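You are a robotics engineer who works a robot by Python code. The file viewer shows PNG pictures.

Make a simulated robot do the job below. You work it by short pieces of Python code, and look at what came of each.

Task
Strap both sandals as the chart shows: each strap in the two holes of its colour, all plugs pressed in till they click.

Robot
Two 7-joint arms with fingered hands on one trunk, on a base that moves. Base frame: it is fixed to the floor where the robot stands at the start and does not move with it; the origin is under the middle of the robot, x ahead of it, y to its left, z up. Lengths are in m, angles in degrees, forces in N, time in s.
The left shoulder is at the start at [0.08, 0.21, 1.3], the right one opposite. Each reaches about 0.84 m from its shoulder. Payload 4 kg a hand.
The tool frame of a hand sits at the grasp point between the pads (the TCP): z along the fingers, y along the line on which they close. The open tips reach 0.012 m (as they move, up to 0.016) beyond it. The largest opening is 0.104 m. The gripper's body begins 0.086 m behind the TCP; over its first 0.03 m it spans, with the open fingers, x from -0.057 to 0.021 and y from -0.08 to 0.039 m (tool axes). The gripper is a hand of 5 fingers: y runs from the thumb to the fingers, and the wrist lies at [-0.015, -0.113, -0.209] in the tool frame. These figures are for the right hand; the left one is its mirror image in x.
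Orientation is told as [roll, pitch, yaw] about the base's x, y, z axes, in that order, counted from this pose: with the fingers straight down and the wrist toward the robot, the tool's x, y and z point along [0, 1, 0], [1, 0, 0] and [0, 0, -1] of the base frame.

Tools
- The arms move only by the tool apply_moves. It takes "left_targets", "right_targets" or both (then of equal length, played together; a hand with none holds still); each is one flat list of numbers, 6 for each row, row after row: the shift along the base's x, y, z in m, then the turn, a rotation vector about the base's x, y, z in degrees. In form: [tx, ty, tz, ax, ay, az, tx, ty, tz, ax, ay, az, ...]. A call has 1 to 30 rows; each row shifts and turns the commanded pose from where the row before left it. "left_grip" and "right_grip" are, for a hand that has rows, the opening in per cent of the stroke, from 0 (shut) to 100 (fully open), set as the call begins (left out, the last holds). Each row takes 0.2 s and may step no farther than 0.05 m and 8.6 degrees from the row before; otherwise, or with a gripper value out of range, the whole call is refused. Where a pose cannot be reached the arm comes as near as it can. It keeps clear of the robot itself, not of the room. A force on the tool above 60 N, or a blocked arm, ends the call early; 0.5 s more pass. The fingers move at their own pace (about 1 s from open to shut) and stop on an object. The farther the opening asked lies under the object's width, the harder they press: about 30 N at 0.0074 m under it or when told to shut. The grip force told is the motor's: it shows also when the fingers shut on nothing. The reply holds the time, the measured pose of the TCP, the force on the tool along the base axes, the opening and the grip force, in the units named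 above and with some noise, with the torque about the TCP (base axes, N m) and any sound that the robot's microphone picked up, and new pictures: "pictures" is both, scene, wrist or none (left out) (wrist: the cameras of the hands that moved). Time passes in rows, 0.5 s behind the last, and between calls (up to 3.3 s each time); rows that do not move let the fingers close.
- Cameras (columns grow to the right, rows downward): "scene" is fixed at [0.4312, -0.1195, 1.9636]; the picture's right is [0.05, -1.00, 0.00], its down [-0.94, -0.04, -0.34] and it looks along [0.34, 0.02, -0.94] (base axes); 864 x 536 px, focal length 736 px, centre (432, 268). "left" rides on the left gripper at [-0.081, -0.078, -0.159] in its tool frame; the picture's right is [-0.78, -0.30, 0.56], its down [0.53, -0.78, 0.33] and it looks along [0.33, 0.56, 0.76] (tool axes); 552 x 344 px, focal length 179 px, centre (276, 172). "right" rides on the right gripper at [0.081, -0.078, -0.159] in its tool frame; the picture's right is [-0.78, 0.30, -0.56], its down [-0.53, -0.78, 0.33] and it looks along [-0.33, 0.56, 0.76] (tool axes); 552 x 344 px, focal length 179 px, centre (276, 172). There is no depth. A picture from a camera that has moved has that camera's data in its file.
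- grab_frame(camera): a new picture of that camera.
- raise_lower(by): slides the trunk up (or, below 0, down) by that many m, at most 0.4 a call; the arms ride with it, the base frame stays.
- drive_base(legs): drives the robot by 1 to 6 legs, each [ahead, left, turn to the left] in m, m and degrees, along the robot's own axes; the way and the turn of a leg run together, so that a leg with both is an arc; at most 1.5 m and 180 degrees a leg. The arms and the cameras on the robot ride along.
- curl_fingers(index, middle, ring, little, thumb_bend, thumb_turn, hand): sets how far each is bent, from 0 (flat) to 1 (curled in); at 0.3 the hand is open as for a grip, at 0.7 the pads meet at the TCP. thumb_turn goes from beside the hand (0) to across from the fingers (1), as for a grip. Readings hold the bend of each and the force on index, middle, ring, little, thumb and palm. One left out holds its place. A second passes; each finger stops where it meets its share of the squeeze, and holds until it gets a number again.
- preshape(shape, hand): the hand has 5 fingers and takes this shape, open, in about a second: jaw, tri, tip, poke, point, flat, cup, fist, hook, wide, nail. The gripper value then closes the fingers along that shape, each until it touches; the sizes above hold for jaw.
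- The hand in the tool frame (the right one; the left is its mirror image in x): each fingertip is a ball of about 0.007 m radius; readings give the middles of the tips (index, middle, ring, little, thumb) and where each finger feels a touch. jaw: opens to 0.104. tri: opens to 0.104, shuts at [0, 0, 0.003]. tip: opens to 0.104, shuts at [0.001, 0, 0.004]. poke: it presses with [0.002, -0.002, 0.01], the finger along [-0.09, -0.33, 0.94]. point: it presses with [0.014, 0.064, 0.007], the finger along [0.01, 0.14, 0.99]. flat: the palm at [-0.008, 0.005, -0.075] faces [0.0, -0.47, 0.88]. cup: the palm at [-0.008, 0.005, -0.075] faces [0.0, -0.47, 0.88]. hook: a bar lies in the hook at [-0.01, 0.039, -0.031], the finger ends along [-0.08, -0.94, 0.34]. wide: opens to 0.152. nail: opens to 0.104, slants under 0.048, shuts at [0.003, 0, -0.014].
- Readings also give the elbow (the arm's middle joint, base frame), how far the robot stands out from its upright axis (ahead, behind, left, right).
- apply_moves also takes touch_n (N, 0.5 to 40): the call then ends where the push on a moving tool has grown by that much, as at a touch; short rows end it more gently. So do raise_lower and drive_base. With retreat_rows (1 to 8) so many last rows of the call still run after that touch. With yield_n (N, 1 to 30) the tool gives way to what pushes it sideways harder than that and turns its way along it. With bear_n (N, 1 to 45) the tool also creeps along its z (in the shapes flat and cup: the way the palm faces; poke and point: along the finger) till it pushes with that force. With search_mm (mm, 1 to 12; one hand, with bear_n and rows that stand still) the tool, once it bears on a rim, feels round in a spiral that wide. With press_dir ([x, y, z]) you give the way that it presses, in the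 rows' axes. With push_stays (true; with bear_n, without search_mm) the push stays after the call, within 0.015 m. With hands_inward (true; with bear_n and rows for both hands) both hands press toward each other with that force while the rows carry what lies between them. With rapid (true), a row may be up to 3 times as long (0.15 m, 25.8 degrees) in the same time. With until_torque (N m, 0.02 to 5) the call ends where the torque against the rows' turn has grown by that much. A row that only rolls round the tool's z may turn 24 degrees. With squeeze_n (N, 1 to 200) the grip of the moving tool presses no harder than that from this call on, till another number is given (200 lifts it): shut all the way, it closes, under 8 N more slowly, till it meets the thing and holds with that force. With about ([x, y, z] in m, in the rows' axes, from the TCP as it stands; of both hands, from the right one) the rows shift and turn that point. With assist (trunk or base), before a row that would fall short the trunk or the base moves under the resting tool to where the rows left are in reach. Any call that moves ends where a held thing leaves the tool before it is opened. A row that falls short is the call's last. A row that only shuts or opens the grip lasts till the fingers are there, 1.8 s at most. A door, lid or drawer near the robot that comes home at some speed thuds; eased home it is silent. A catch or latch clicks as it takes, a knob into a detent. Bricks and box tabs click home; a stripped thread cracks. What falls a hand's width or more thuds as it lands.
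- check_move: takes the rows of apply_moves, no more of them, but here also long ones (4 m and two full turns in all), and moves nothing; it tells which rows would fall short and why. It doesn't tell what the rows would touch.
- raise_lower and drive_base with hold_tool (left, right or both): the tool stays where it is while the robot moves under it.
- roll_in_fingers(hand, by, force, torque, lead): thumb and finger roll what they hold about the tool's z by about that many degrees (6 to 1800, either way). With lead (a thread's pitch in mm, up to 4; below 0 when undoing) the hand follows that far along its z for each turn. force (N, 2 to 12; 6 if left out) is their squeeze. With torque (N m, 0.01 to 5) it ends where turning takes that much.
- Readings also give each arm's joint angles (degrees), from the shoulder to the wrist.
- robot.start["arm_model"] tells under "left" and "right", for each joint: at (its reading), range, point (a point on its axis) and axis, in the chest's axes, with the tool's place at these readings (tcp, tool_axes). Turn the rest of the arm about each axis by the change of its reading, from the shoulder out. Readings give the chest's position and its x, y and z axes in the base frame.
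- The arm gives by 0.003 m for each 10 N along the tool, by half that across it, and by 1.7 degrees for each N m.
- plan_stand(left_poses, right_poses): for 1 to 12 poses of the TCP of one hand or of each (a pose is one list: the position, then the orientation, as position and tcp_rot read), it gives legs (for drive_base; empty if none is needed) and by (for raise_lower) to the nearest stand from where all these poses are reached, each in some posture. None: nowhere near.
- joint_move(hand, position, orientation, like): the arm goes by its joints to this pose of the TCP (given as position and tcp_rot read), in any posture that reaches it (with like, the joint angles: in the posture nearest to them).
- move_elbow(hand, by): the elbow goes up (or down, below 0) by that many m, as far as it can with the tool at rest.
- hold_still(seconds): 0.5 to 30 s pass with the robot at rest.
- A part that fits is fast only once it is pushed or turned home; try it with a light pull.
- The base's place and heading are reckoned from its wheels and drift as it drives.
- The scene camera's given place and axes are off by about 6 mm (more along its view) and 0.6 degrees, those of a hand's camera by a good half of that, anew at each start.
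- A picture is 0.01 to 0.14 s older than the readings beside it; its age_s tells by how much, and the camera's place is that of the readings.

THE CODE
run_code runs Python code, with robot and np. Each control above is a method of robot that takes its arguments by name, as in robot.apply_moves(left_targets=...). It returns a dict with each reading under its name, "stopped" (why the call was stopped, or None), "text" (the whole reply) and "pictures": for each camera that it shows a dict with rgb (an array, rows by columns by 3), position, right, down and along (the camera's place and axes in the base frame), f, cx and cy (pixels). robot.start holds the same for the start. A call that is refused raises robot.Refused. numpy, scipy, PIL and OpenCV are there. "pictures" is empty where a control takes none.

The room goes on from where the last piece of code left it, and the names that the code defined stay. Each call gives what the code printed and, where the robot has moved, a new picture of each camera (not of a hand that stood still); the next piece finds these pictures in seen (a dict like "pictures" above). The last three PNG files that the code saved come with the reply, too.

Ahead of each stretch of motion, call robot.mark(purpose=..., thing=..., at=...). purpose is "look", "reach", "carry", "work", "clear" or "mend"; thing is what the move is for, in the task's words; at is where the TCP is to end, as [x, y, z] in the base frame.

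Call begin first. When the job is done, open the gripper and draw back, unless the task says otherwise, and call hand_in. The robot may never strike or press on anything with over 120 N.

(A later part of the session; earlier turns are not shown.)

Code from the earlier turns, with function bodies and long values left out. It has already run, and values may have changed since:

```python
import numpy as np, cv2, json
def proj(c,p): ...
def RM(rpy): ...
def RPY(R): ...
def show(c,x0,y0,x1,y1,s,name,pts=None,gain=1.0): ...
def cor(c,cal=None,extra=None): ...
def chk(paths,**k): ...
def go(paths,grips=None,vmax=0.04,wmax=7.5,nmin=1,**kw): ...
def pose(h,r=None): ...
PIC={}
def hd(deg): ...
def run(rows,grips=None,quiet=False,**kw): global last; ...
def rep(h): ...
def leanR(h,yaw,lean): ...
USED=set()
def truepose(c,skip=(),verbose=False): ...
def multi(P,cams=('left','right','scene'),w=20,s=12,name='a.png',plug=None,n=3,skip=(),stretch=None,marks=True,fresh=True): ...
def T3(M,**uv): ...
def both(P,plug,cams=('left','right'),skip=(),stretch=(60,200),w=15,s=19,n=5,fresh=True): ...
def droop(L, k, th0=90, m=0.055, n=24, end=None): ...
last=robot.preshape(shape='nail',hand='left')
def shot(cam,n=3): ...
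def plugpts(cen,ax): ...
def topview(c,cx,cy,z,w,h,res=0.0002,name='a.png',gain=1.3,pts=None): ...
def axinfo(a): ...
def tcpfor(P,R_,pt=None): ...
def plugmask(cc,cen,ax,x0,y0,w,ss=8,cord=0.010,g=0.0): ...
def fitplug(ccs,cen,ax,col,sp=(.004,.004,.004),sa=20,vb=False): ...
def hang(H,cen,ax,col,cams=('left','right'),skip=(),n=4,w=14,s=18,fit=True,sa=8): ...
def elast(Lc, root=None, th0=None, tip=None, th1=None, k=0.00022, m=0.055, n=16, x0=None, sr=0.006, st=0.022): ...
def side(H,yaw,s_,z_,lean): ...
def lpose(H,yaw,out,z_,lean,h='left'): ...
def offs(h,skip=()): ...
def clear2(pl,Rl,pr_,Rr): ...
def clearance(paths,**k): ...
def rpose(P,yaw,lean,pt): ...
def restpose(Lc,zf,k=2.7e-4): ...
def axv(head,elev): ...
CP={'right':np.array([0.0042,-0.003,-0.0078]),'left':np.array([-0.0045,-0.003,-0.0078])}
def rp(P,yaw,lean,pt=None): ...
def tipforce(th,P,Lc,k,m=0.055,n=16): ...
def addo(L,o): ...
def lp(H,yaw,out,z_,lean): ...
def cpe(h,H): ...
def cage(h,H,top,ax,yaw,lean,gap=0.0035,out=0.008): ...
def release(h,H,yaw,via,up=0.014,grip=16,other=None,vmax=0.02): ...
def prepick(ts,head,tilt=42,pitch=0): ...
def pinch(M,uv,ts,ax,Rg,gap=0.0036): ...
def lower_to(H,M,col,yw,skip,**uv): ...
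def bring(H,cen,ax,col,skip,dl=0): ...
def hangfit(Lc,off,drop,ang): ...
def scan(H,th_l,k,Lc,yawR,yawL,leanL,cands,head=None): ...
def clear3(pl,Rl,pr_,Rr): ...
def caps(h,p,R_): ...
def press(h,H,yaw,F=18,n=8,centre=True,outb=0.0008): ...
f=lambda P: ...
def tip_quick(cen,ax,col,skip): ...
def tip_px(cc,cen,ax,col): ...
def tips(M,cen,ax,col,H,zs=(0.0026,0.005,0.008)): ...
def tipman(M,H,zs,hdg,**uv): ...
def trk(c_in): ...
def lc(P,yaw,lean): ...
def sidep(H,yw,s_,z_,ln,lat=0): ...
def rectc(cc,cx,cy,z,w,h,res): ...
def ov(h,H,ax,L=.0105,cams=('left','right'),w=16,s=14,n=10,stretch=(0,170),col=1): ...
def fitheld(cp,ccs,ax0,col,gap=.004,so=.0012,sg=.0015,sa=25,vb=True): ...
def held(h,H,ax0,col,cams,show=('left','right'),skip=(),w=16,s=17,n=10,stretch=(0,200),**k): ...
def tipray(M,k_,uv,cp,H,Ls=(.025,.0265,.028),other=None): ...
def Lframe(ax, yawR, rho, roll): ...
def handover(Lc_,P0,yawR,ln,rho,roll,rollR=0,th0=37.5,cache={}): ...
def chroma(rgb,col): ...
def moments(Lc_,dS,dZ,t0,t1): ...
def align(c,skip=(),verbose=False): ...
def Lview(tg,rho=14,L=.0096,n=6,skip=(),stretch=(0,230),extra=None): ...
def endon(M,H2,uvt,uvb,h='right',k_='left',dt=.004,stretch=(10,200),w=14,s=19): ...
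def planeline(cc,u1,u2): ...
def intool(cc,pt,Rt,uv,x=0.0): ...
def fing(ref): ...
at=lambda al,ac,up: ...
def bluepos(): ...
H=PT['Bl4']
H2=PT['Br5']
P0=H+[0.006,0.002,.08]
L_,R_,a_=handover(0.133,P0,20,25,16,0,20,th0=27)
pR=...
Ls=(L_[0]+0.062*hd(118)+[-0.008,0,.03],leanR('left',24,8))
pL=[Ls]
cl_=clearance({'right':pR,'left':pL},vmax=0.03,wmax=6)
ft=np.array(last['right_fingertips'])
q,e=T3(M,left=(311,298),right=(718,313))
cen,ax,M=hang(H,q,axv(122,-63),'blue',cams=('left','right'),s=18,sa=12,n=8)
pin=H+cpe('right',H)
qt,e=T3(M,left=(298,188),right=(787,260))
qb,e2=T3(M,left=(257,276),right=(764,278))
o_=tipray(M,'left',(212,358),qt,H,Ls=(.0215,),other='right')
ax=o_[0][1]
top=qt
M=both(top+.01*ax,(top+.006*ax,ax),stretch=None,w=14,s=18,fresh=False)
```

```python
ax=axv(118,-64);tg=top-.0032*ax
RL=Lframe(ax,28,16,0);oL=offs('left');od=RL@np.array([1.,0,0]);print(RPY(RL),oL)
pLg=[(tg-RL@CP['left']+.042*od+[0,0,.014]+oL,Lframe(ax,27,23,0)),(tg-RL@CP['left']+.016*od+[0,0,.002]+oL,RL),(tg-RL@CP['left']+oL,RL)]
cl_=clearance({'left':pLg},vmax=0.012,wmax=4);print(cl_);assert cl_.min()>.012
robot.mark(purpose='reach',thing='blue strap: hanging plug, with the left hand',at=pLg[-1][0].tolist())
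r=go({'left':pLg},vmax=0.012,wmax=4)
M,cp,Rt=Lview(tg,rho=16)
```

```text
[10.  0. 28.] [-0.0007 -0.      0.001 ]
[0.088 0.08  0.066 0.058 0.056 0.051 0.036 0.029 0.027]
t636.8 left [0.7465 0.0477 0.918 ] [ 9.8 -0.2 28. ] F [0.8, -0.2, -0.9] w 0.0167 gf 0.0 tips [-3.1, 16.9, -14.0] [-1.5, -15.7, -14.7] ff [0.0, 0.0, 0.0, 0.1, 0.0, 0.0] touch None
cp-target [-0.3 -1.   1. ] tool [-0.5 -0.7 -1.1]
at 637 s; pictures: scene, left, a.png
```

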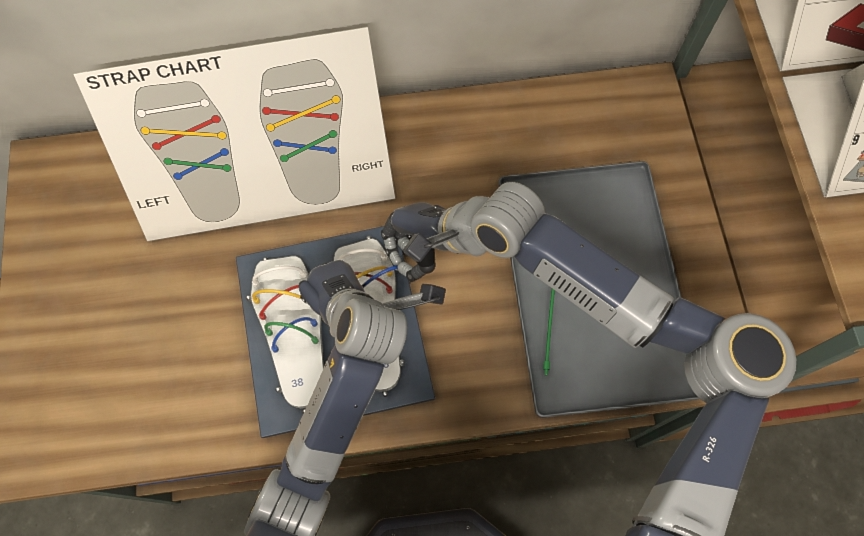

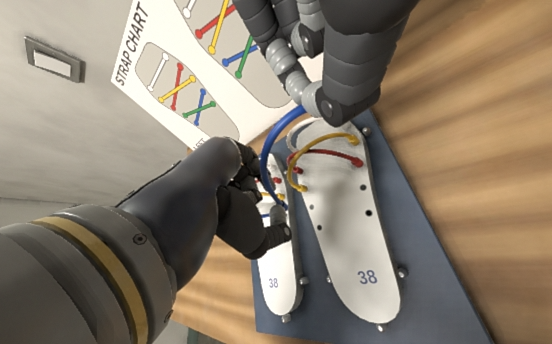

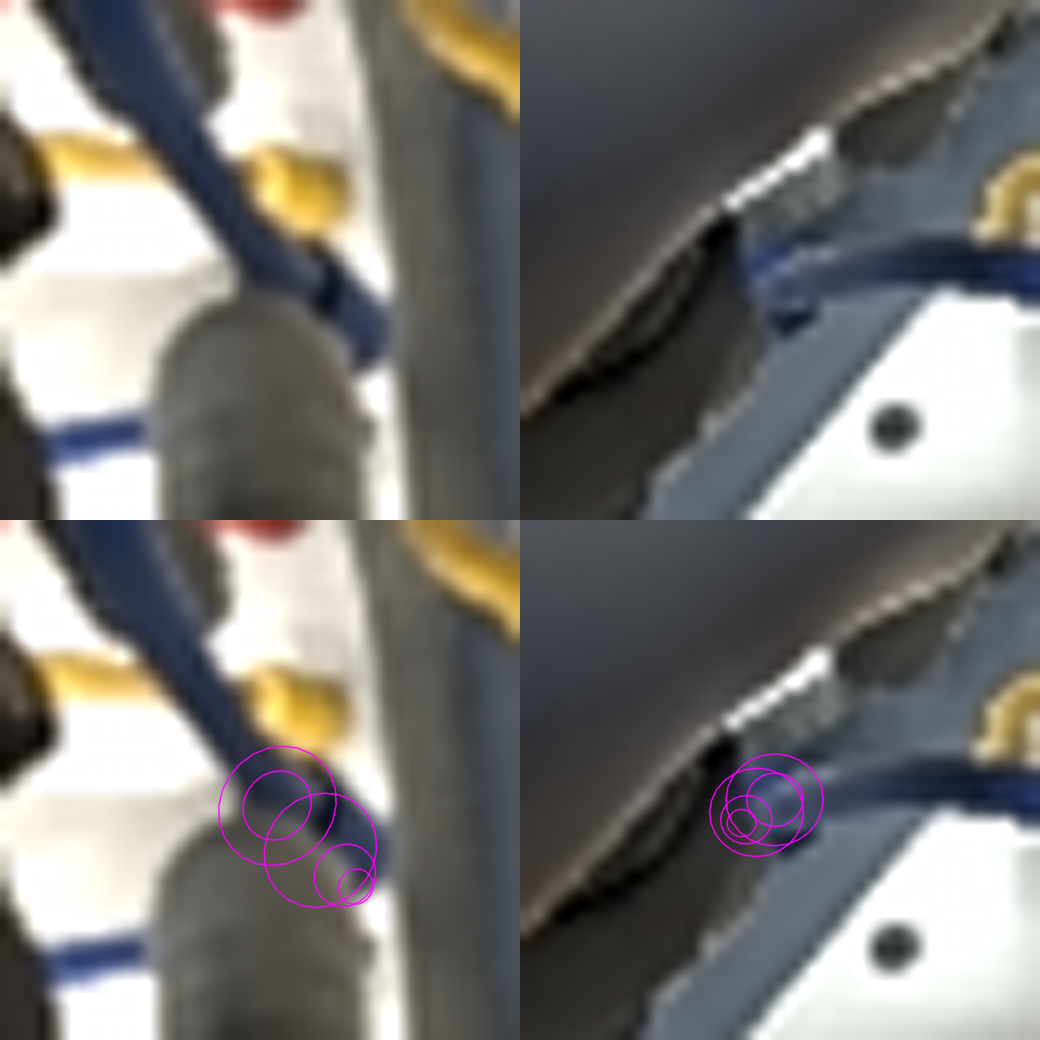

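```python
d=Rt@np.array([0,0,.0016])
r=run({'left':[np.r_[d,0,0,0]]+[[0]*6]*2},grips={'left':0},squeeze_n=3)
M,cp,Rt=Lview(tg,rho=16)
for hdg in (105,115):
  for s_,z_,ln in ((-.08,.06,40),(-.085,.065,38),(-.08,.075,35),(-.09,.055,40)):
    out=[]
    for yR in (15,25,32):
        Rp=rp(H+s_*hd(hdg)+[0,0,z_],yR,ln);out.append([round(float(clear2(*lc(H+[0,0,zz],yL_,lL),*Rp)),3) for yL_,lL,zz in ((36,12,.034),(36,12,.014))])
    print(hdg,s_,z_,ln,moments(.123,-s_,.031-z_,25+ln,-87) if hdg==105 else '',out)
```

```text
t637.8 left [0.7446 0.0488 0.9161] [ 9.6 -0.2 28.1] F [0.06, -0.17, -0.02] w 0.0003 gf 0.4 tips [-4.0, 4.6, -12.9] [-1.5, -10.5, -14.5] ff [0.1, 0.1, 0.0, 0.1, 0.1, 0.0] touch None
cp-target [-0.5 -0.5 -0.6] tool [-0.3 -0.6  0.6]
105 -0.08 0.06 40 (np.float64(-1.7), np.float64(-0.7), np.float64(0.025)) [[0.019, 0.031], [0.029, 0.039], [0.036, 0.045]]
105 -0.085 0.065 38 (np.float64(-2.5), np.float64(-1.3), np.float64(0.02)) [[0.022, 0.034], [0.031, 0.042], [0.038, 0.048]]
105 -0.08 0.075 35 (np.float64(-2.6), np.float64(-0.8), np.float64(0.017)) [[0.019, 0.036], [0.027, 0.041], [0.032, 0.046]]
105 -0.09 0.055 40 (np.float64(-2.6), np.float64(-2.0), np.float64(0.022)) [[0.026, 0.035], [0.036, 0.044], [0.044, 0.051]]
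115 -0.08 0.06 40  [[0.015, 0.027], [0.026, 0.037], [0.035, 0.044]]
115 -0.085 0.065 38  [[0.017, 0.031], [0.028, 0.04], [0.036, 0.047]]
115 -0.08 0.075 35  [[0.015, 0.032], [0.024, 0.039], [0.031, 0.045]]
115 -0.09 0.055 40  [[0.021, 0.031], [0.034, 0.042], [0.043, 0.05]]
at 638 s; pictures: scene, left, a.png
```

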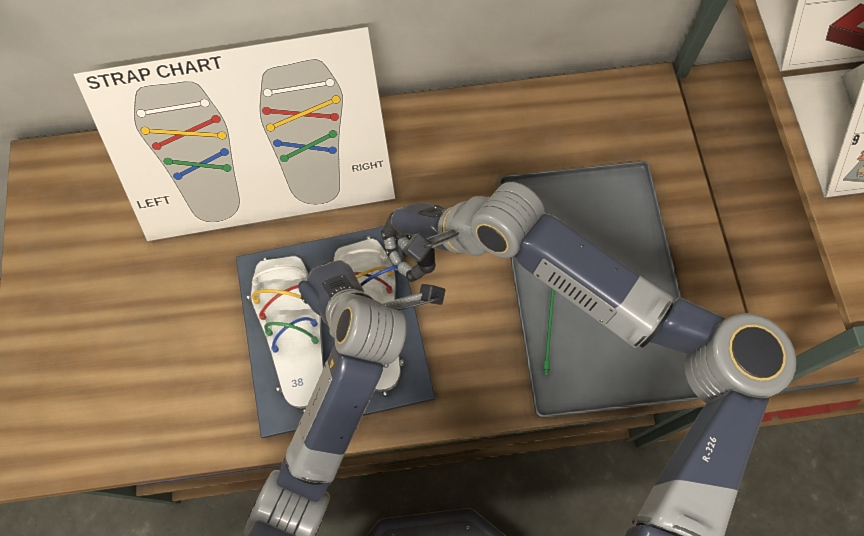

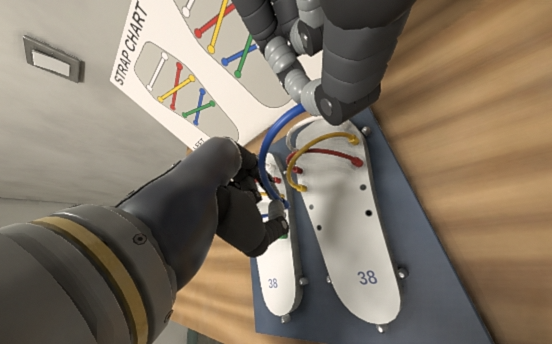

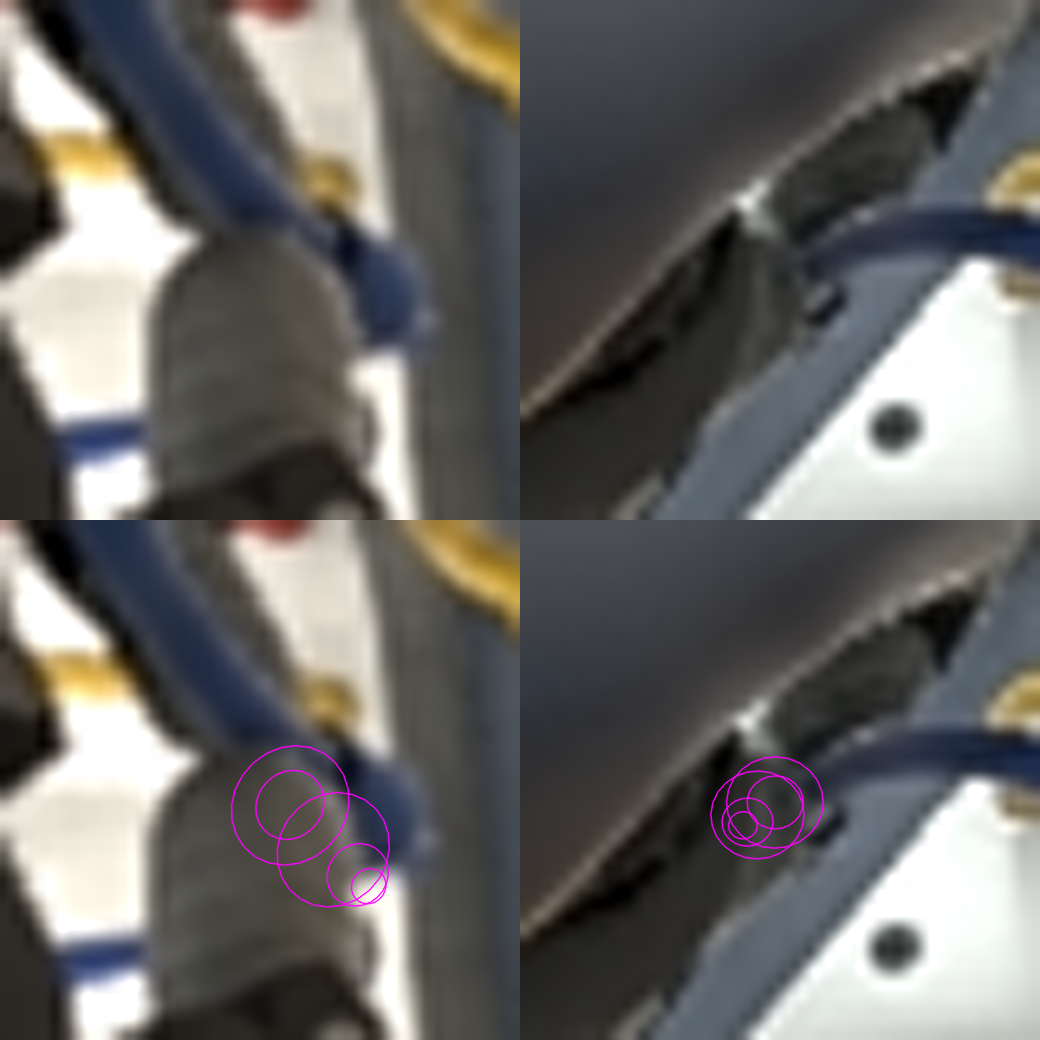

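```python
oL=offs('left');oR=offs('right');yL=36
pL=addo([lc(H+[-.001,-.002,.055],32,0),lc(H+[0,0,.0355],yL,9)],oL)
w=RM([33,4,32])
pR=addo([(tcpfor(H-.086*hd(112)+[0,0,.105],w,CP['right']),w),rp(H-.08*hd(106)+[0,0,.062],26,40)],oR)
cl_=clearance({'left':pL,'right':pR},vmax=0.013,wmax=4);print(cl_);assert cl_.min()>.012
robot.mark(purpose='carry',thing='blue strap plug to hole (right sandal)',at=pL[-1][0].tolist())
r=go({'left':pL,'right':pR},vmax=0.013,wmax=4)
pt,Rt=truepose(PIC['left']);axh=Rt@np.array([np.sin(np.radians(9)),0,np.cos(np.radians(9))]);print(axinfo(axh))
M=ov('left',H,axh,L=.0135,s=17,stretch=(10,200))
```

```text
[0.028 0.028 0.027 0.028 0.032 0.025 0.022 0.023 0.025]
t641.1 left [0.7491 0.0488 0.878 ] [-8.6  0.  36. ] F [1.1, 1.2, 0.7] w 0.0003 gf 2.9 tips [-4.0, 4.7, -13.1] [-3.0, -9.5, -14.9] ff [0.0, 0.1, 0.0, 0.0, 0.4, 0.0] touch [None, None, None, None, [-2.1, -4.9, -7.0]]
t641.1 right [ 0.775  -0.0282  0.9041] [40.1  0.1 26.4] F [-0.2, 0.8, 1.0] w 0.0001 gf 2.3 tips [4.1, 5.3, -13.0] [3.3, -10.4, -14.9] ff [0.0, 0.0, 0.1, 0.0, 0.6, 0.1] touch [None, None, None, None, [-1.2, -5.6, -6.2]]
heading 127 elev -90
cord point [ 0.4 -0.7 35.3] model tip [ 0.2 -0.6  5.8]
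at 641 s; pictures: scene, right, left, a.png
```

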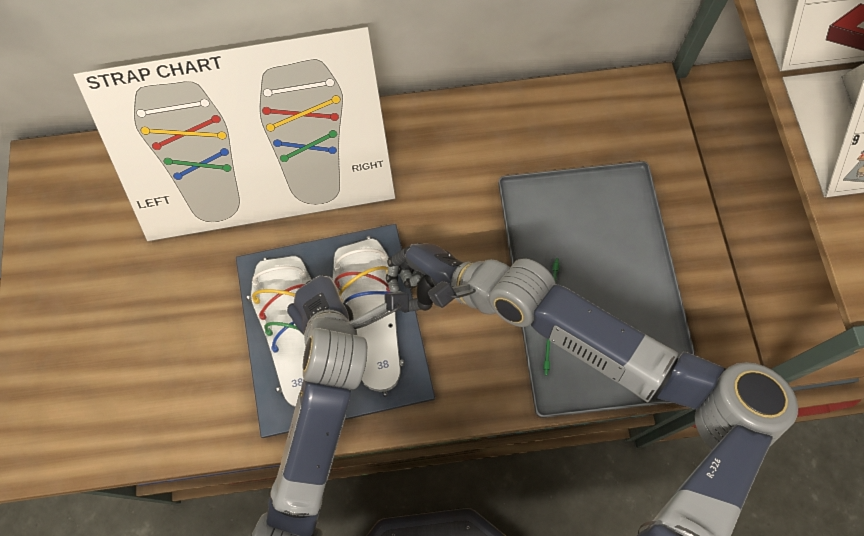

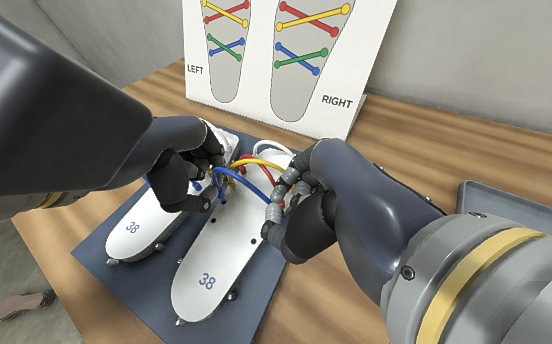

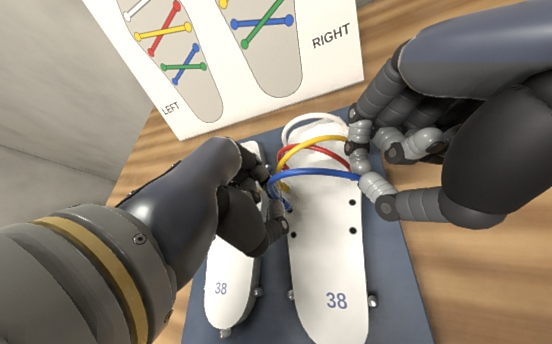

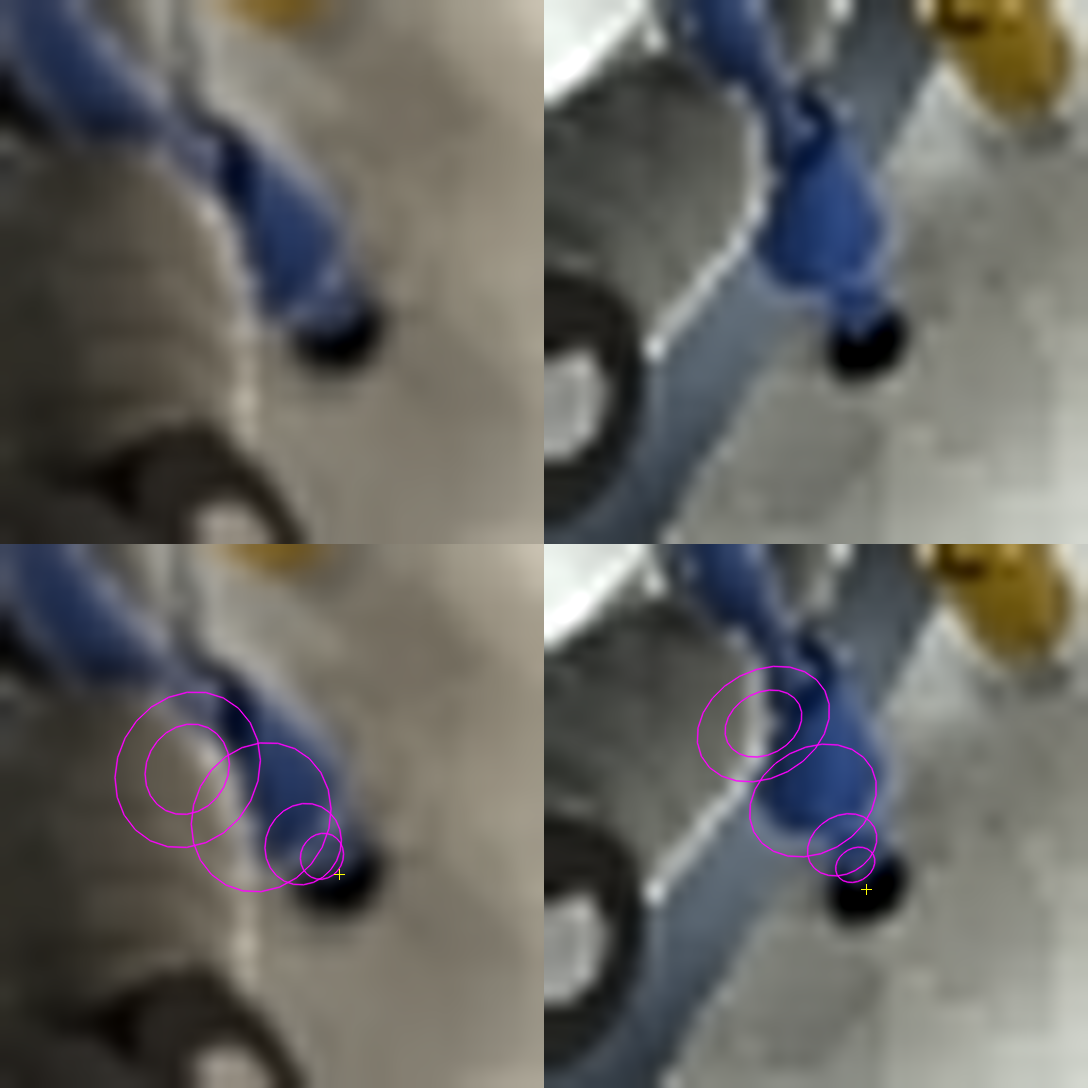

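```python
qb,e1=T3(M,left=(275,255),right=(820,235));qt,e2=T3(M,left=(187,187),right=(778,140));qp,e3=T3(M,left=(338,312),right=(860,320))
print((qt-H)*1000,e2,(qb-H)*1000,e1,(qp-H)*1000,e3);a_=(qp-qt)/np.linalg.norm(qp-qt);print(axinfo(a_),np.linalg.norm(qp-qt))
cen=(qt+qb)/2
M=both(H+[0,0,.012],(cen,a_),stretch=(10,200),w=16,s=17,fresh=False);print((cen+.016*a_-H)*1000)
```

```text
[ 2.1796 -2.2029 32.1345] [0.0004, 0.0004] [ 0.6112 -4.6948 22.8584] [0.0003, 0.0003] [-0.0253 -3.437   8.5393] [0.0002, 0.0002]
heading -151 elev -84 0.02373007762787431
[-0.0912 -4.281  11.5874]
at 641 s; pictures: a.png
```

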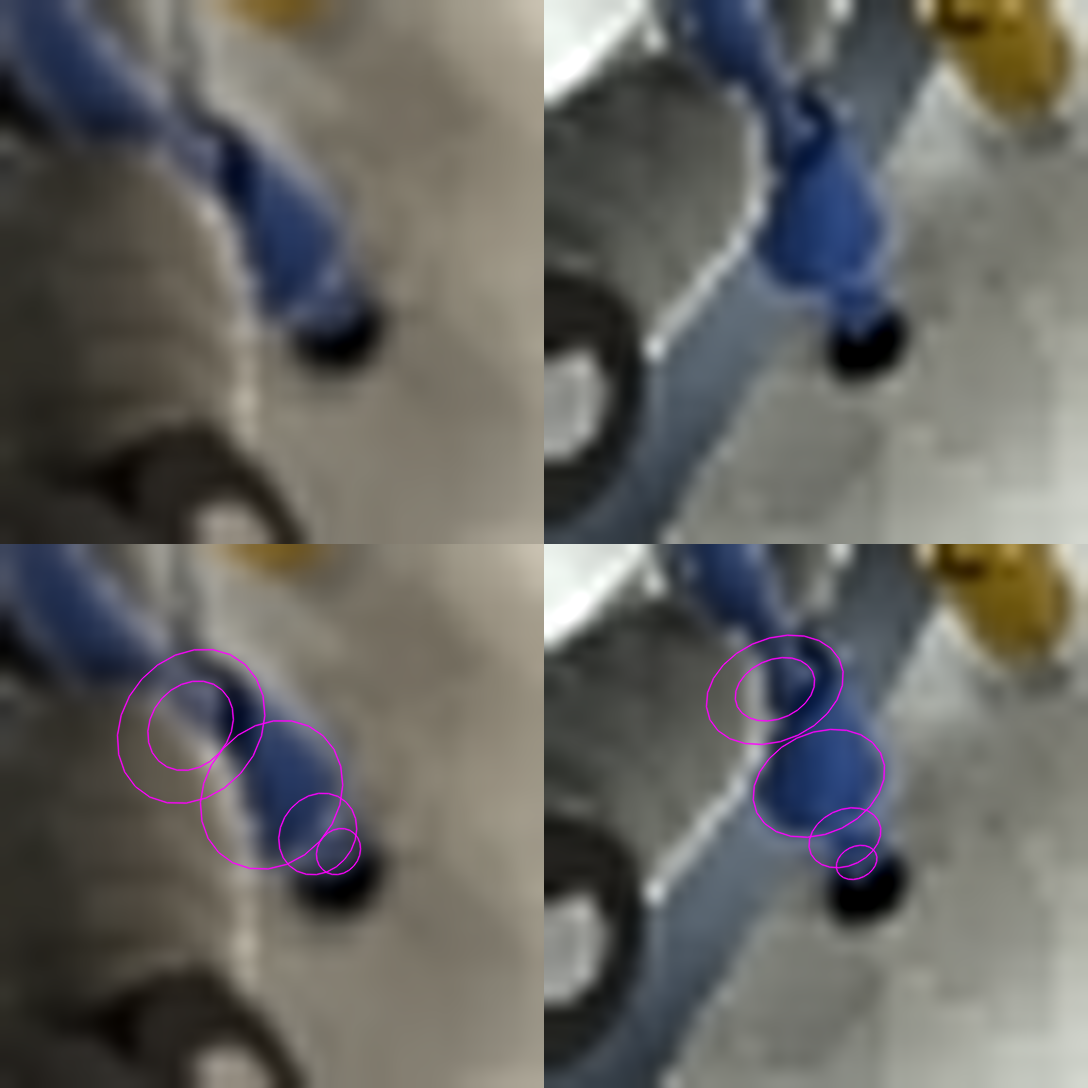

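```python
r=run({'left':[[0,.00072,-.0019,0,0,0]]*4+[[-.0003,.0003,-.0017,0,0,0]]*2},touch_n=2.5)
M=multi(H+[0,0,.010],cams=('left','right'),n=8,w=16,s=17,marks=False);print(cpe('left',H)*1000,last['left_ft_torque'])
M=both(H+[0,0,.010],(H+[0,0,.013],axv(0,-90)),stretch=(10,200),w=16,s=17,fresh=False)
```

```text
t642.8 left [0.7503 0.0547 0.8677] [-8.6 -0.  35.9] F [0.1, 0.2, -0.3] w 0.0003 gf 3.1 tips [-4.0, 4.7, -13.1] [-3.0, -9.5, -14.9] ff [0.0, 0.0, 0.0, 0.0, 0.5, 0.1] touch [None, None, None, None, [-1.3, -4.2, -7.1]]
[ 0.5521  3.7769 24.3387] [0.03, 0.01, -0.02]
at 643 s; pictures: scene, left, a.png
```

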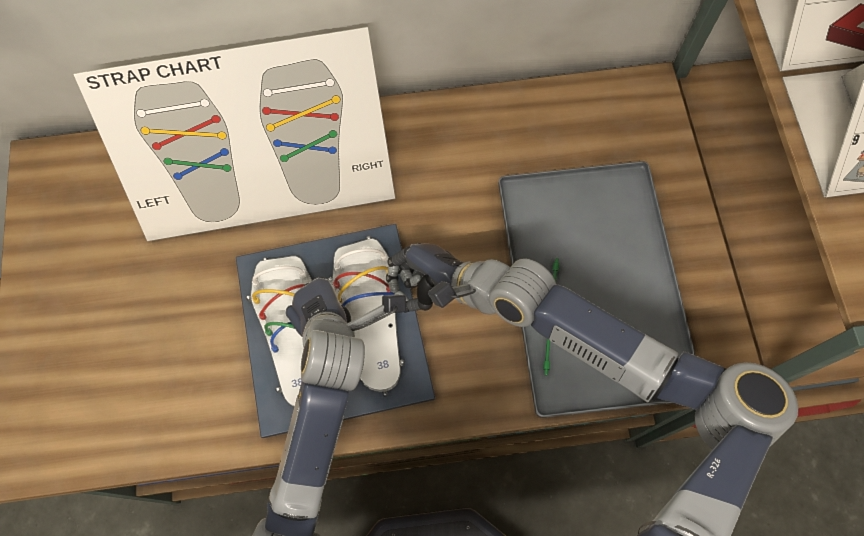

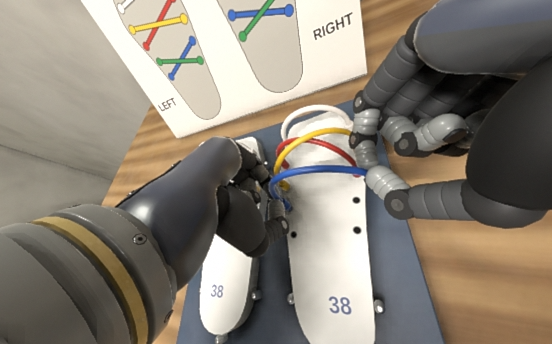

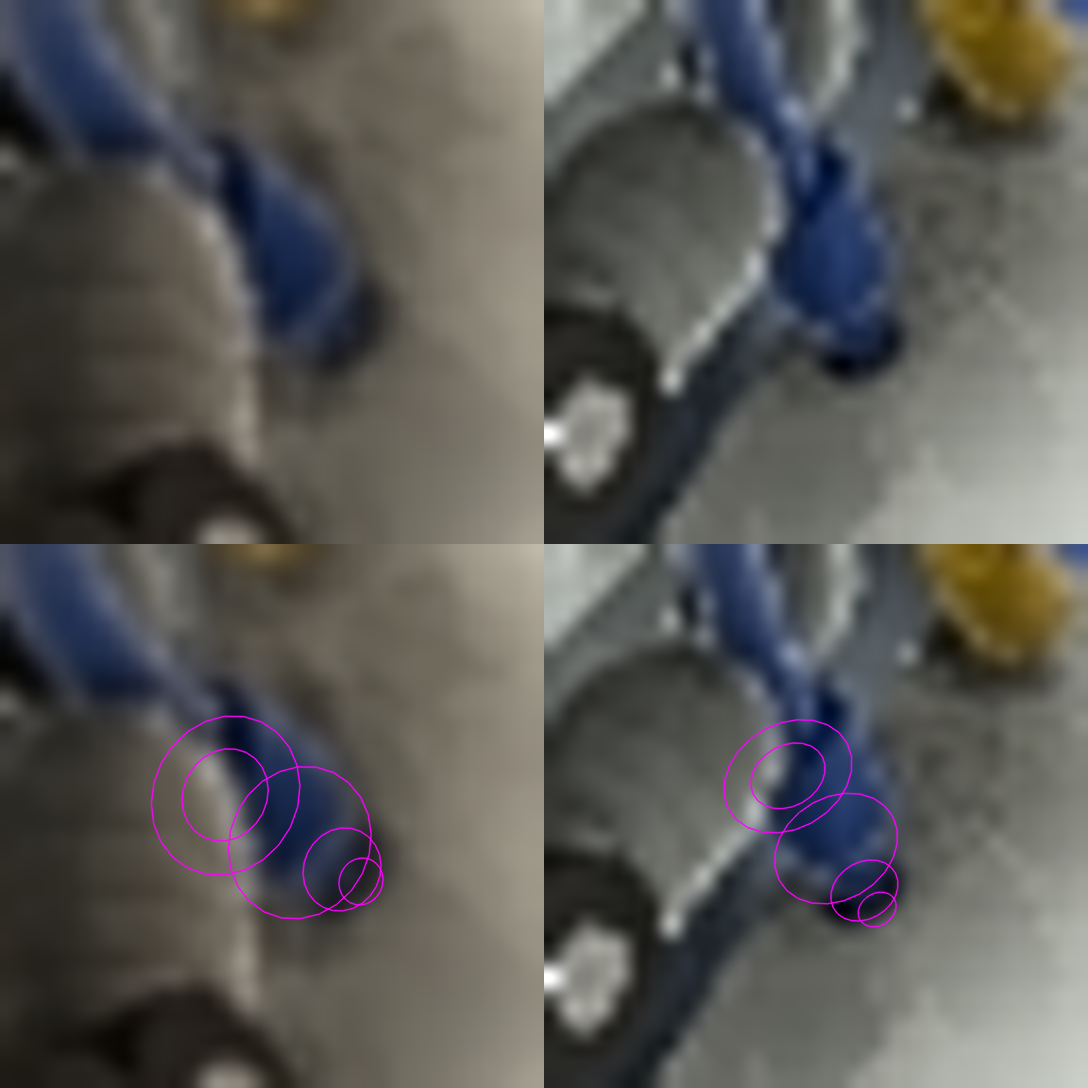

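```python
import inspect
print(pose('left'),pose('right'))
print(H,H2,USED)
```

```text
(array([0.7503, 0.0546, 0.8677]), array([[-0.5792,  0.8104,  0.0877],
       [ 0.8014,  0.5858, -0.1206],
       [-0.1491,  0.0004, -0.9888]])) (array([ 0.7747, -0.0288,  0.9029]), array([[-0.3379,  0.8968, -0.2856],
       [ 0.6863,  0.4425,  0.5773],
       [ 0.6441, -0.0009, -0.765 ]]))
[0.7488 0.0461 0.851 ] [ 0.741  -0.0246  0.851 ] {'Al1', 'Ar3', 'Br2', 'Br1', 'Br3', 'Ar5', 'Al3', 'Al5', 'Ar1', 'Bl2', 'Bl1', 'Ar4', 'Al4', 'Al2', 'Ar2', 'Bl3'}
at 643 s; pictures: none, as the robot has not moved
```

```python
M=multi(H+[0,0,.012],cams=('left','right'),n=10,w=16,s=18,marks=False,stretch=(0,170))
print({k_:(M[k_]['off'],M[k_]['crop']) for k_ in M})
for k_ in M: print(k_,(proj(M[k_],H)-M[k_]['crop'][:2])*18+[M[k_]['off'],0],(proj(M[k_],H+[0,0,.022])-M[k_]['crop'][:2])*18+[M[k_]['off'],0],(proj(M[k_],H+[0,0,.01])-M[k_]['crop'][:2])*18+[M[k_]['off'],0])
c,_=shot('scene',6)
u=proj(cor(c),H)
show(c,u[0]-90,u[1]-100,u[0]+110,u[1]+60,5,'b.png')
show(M['left'],0,0,552,344,2,'c.png')
print(cpe('left',H)*1000)
```

```text
{'left': (0, (269, 190, 18)), 'right': (576, (205, 182, 18))}
left [376.9956 342.5116] [235.1691 252.1145] [315.7256 303.4594]
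right [913.2953 363.7558] [820.8987 225.0619] [872.9526 303.1986]
[ 0.5549  3.7783 24.3342]
at 643 s; pictures: a.png, b.png, c.png
```

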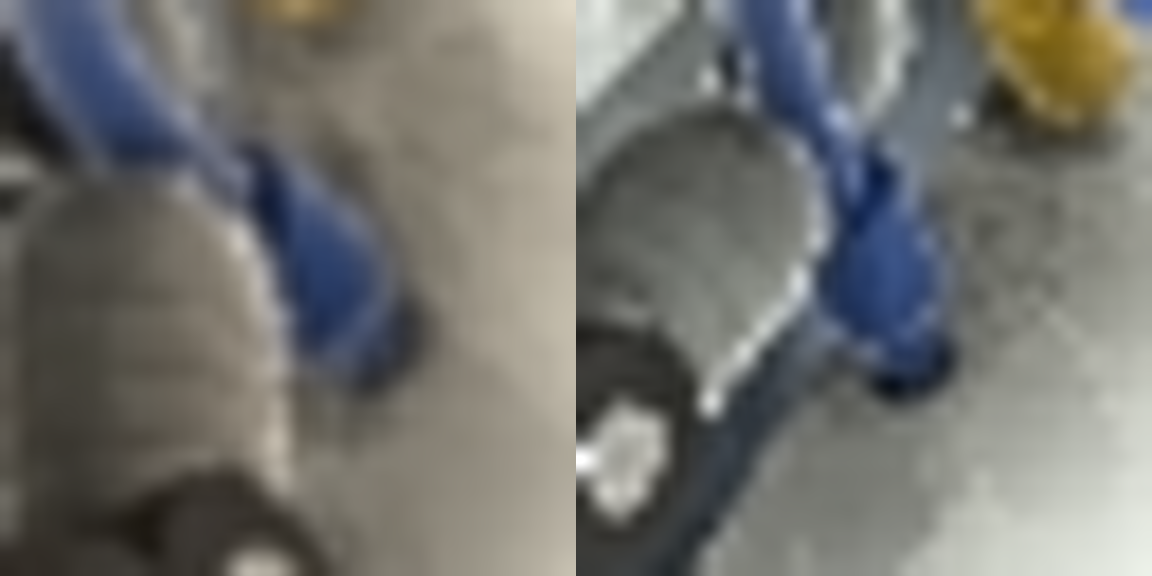

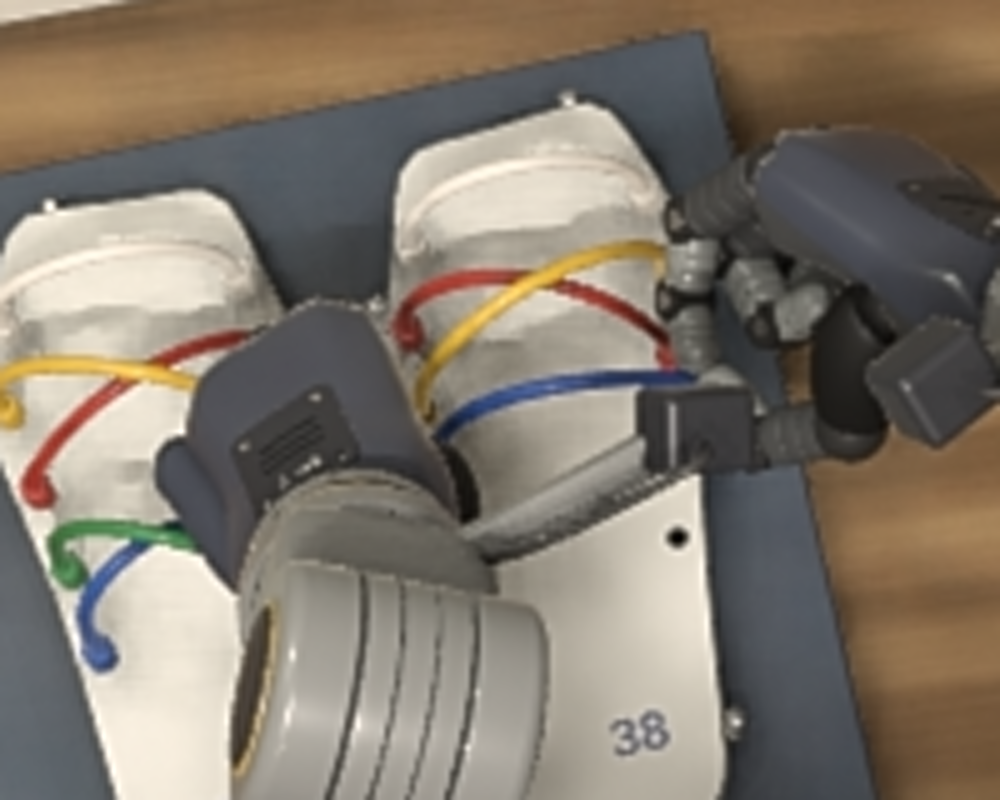

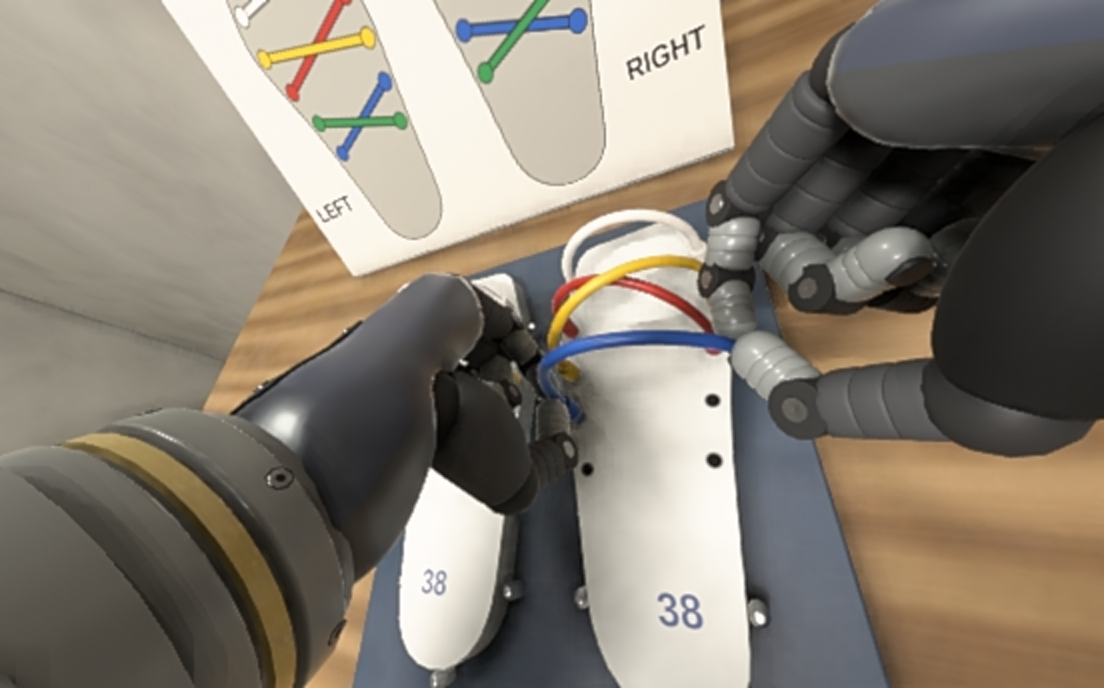

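```python
for a,b in [((240,208),(843,203)),((245,200),(848,198)),((235,215),(838,210))]:
    t=T3(M,left=a,right=b);print(t if not isinstance(t,tuple) else ((t[0]-H)*1000,t[1]))
for a,b in [((372,345),(908,358)),((330,300),(880,290))]:
    t=T3(M,left=a,right=b);print(t if not isinstance(t,tuple) else ((t[0]-H)*1000,t[1]))
print(last['left_contact_force'],last['left_fingertips'])
```

```text
(array([ 2.3294,  0.1561, 22.2101]), [0.0002, 0.0002])
(array([ 2.6645, -0.5329, 23.2203]), [0.0001, 0.0001])
(array([ 2.0098,  0.9542, 20.9309]), [0.0003, 0.0003])
(array([-0.2782, -0.2702,  1.307 ]), [0.0002, 0.0002])
(array([ 0.065 , -2.7656, 14.3557]), [0.0005, 0.0005])
[0.1, 0.2, -0.3] [[-0.004, 0.0047, -0.0131], [0.0089, -0.0028, -0.0526], [0.0245, -0.0062, -0.0603], [0.0359, -0.0067, -0.0656], [-0.003, -0.0095, -0.0149]]
at 643 s; pictures: none, as the robot has not moved
```

```python
tip=H+np.array([-.0003,-.0003,.0003]);top=H+np.array([.0023,.0002,.0222]);ax=(tip-top)/np.linalg.norm(tip-top)
M=both(H+[0,0,.012],(top+.006*ax,ax),stretch=(0,170),w=16,s=18,fresh=False)
```

```text
at 643 s; pictures: a.png
```

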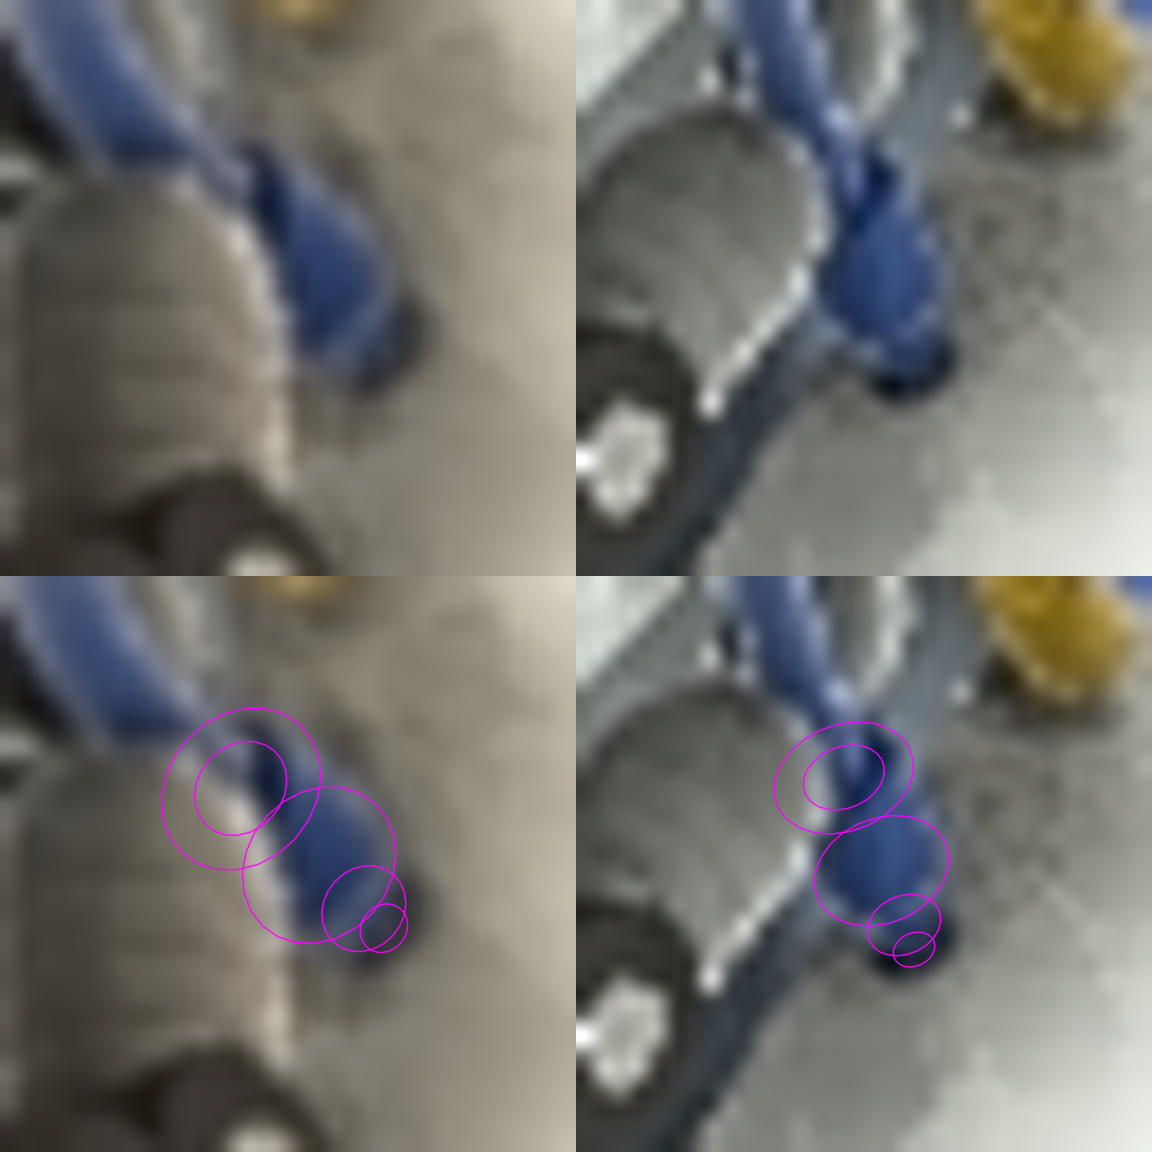

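```python
t=T3(M,left=(215,222),right=(826,208));print((t[0]-H)*1000,t[1])
top=t[0];tip=H+np.array([-.0003,-.0003,.0]);ax=(tip-top)/np.linalg.norm(tip-top);print(np.linalg.norm(tip-top))
M=both(H+[0,0,.012],(top+.006*ax,ax),stretch=(0,170),w=16,s=18,fresh=False)
```

```text
[ 1.7145  2.9416 19.3352] [0.0003, 0.0003]
0.01970830390633983
at 643 s; pictures: a.png
```

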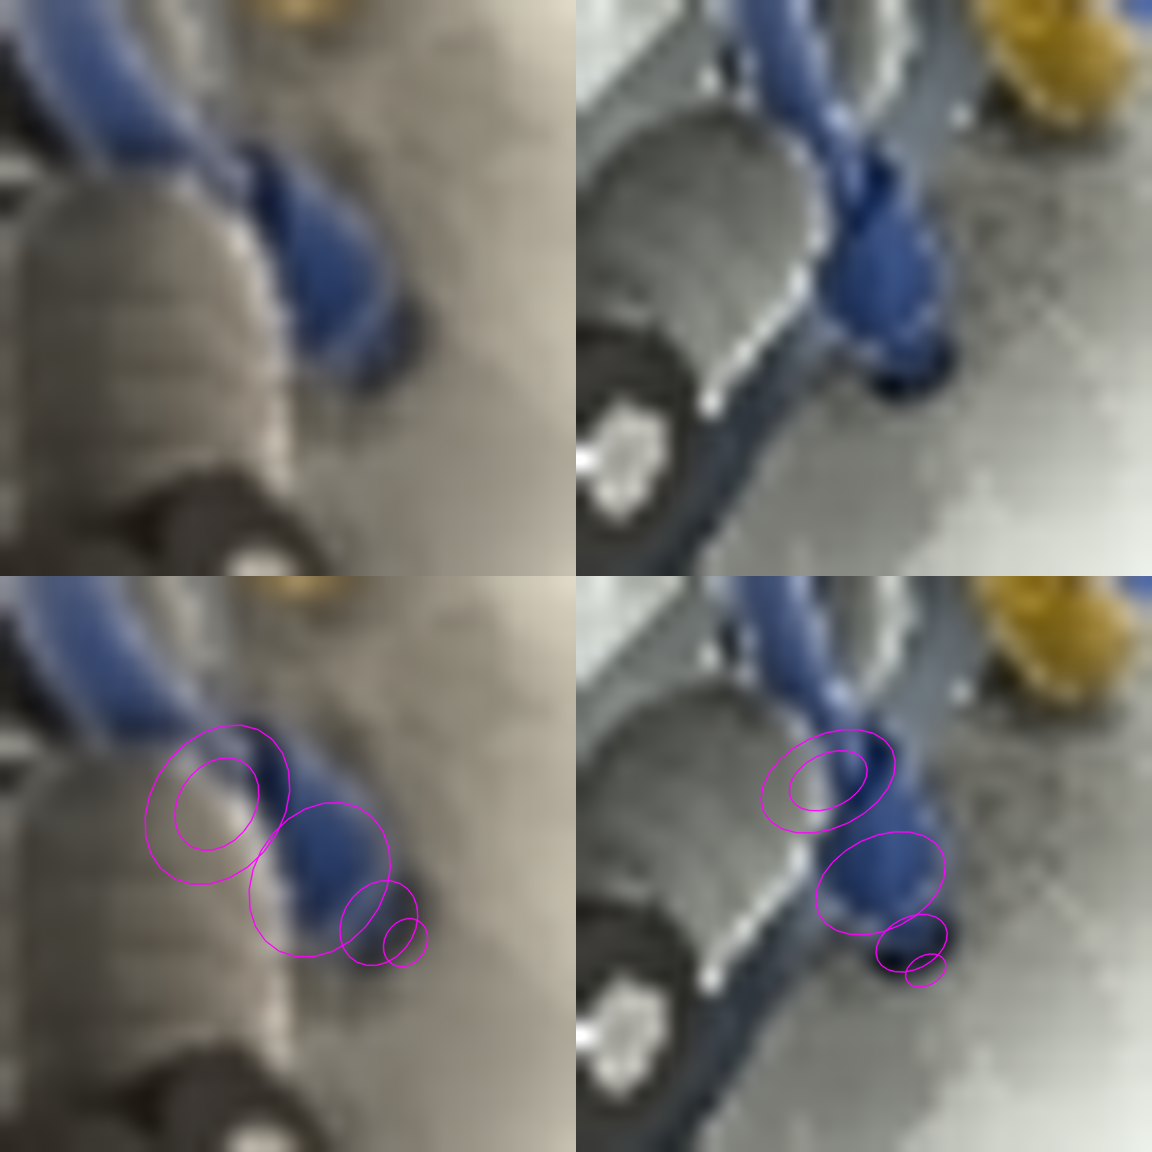

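```python
robot.mark(purpose='work',thing='blue strap plug into right sole hole (row 4, left)',at=(pose('left')[0]+[-.002,-.003,-.012]).tolist())
run({'left':[[-.0009,-.0015,-.0008,0,0,0]]*2},touch_n=4)
print(cpe('left',H)*1000,last['left_contact_force'])
M=both(H+[0,0,.012],(H+[0,0,.012],np.array([0,0,-1.])),stretch=(0,170),w=16,s=18,n=8)
```

```text
t644.2 left [0.7476 0.0511 0.8662] [-8.6 -0.1 35.9] F [0.1, -0.8, 0.7] w 0.0003 gf 3.0 tips [-4.0, 4.7, -13.1] [-3.0, -9.5, -14.9] ff [0.0, 0.1, 0.1, 0.1, 0.5, 0.0] touch [None, None, None, None, [-1.8, -5.7, -7.1]]
[-1.9916  0.2163 23.2811] [0.1, -0.8, 0.7]
at 644 s; pictures: scene, left, a.png
```

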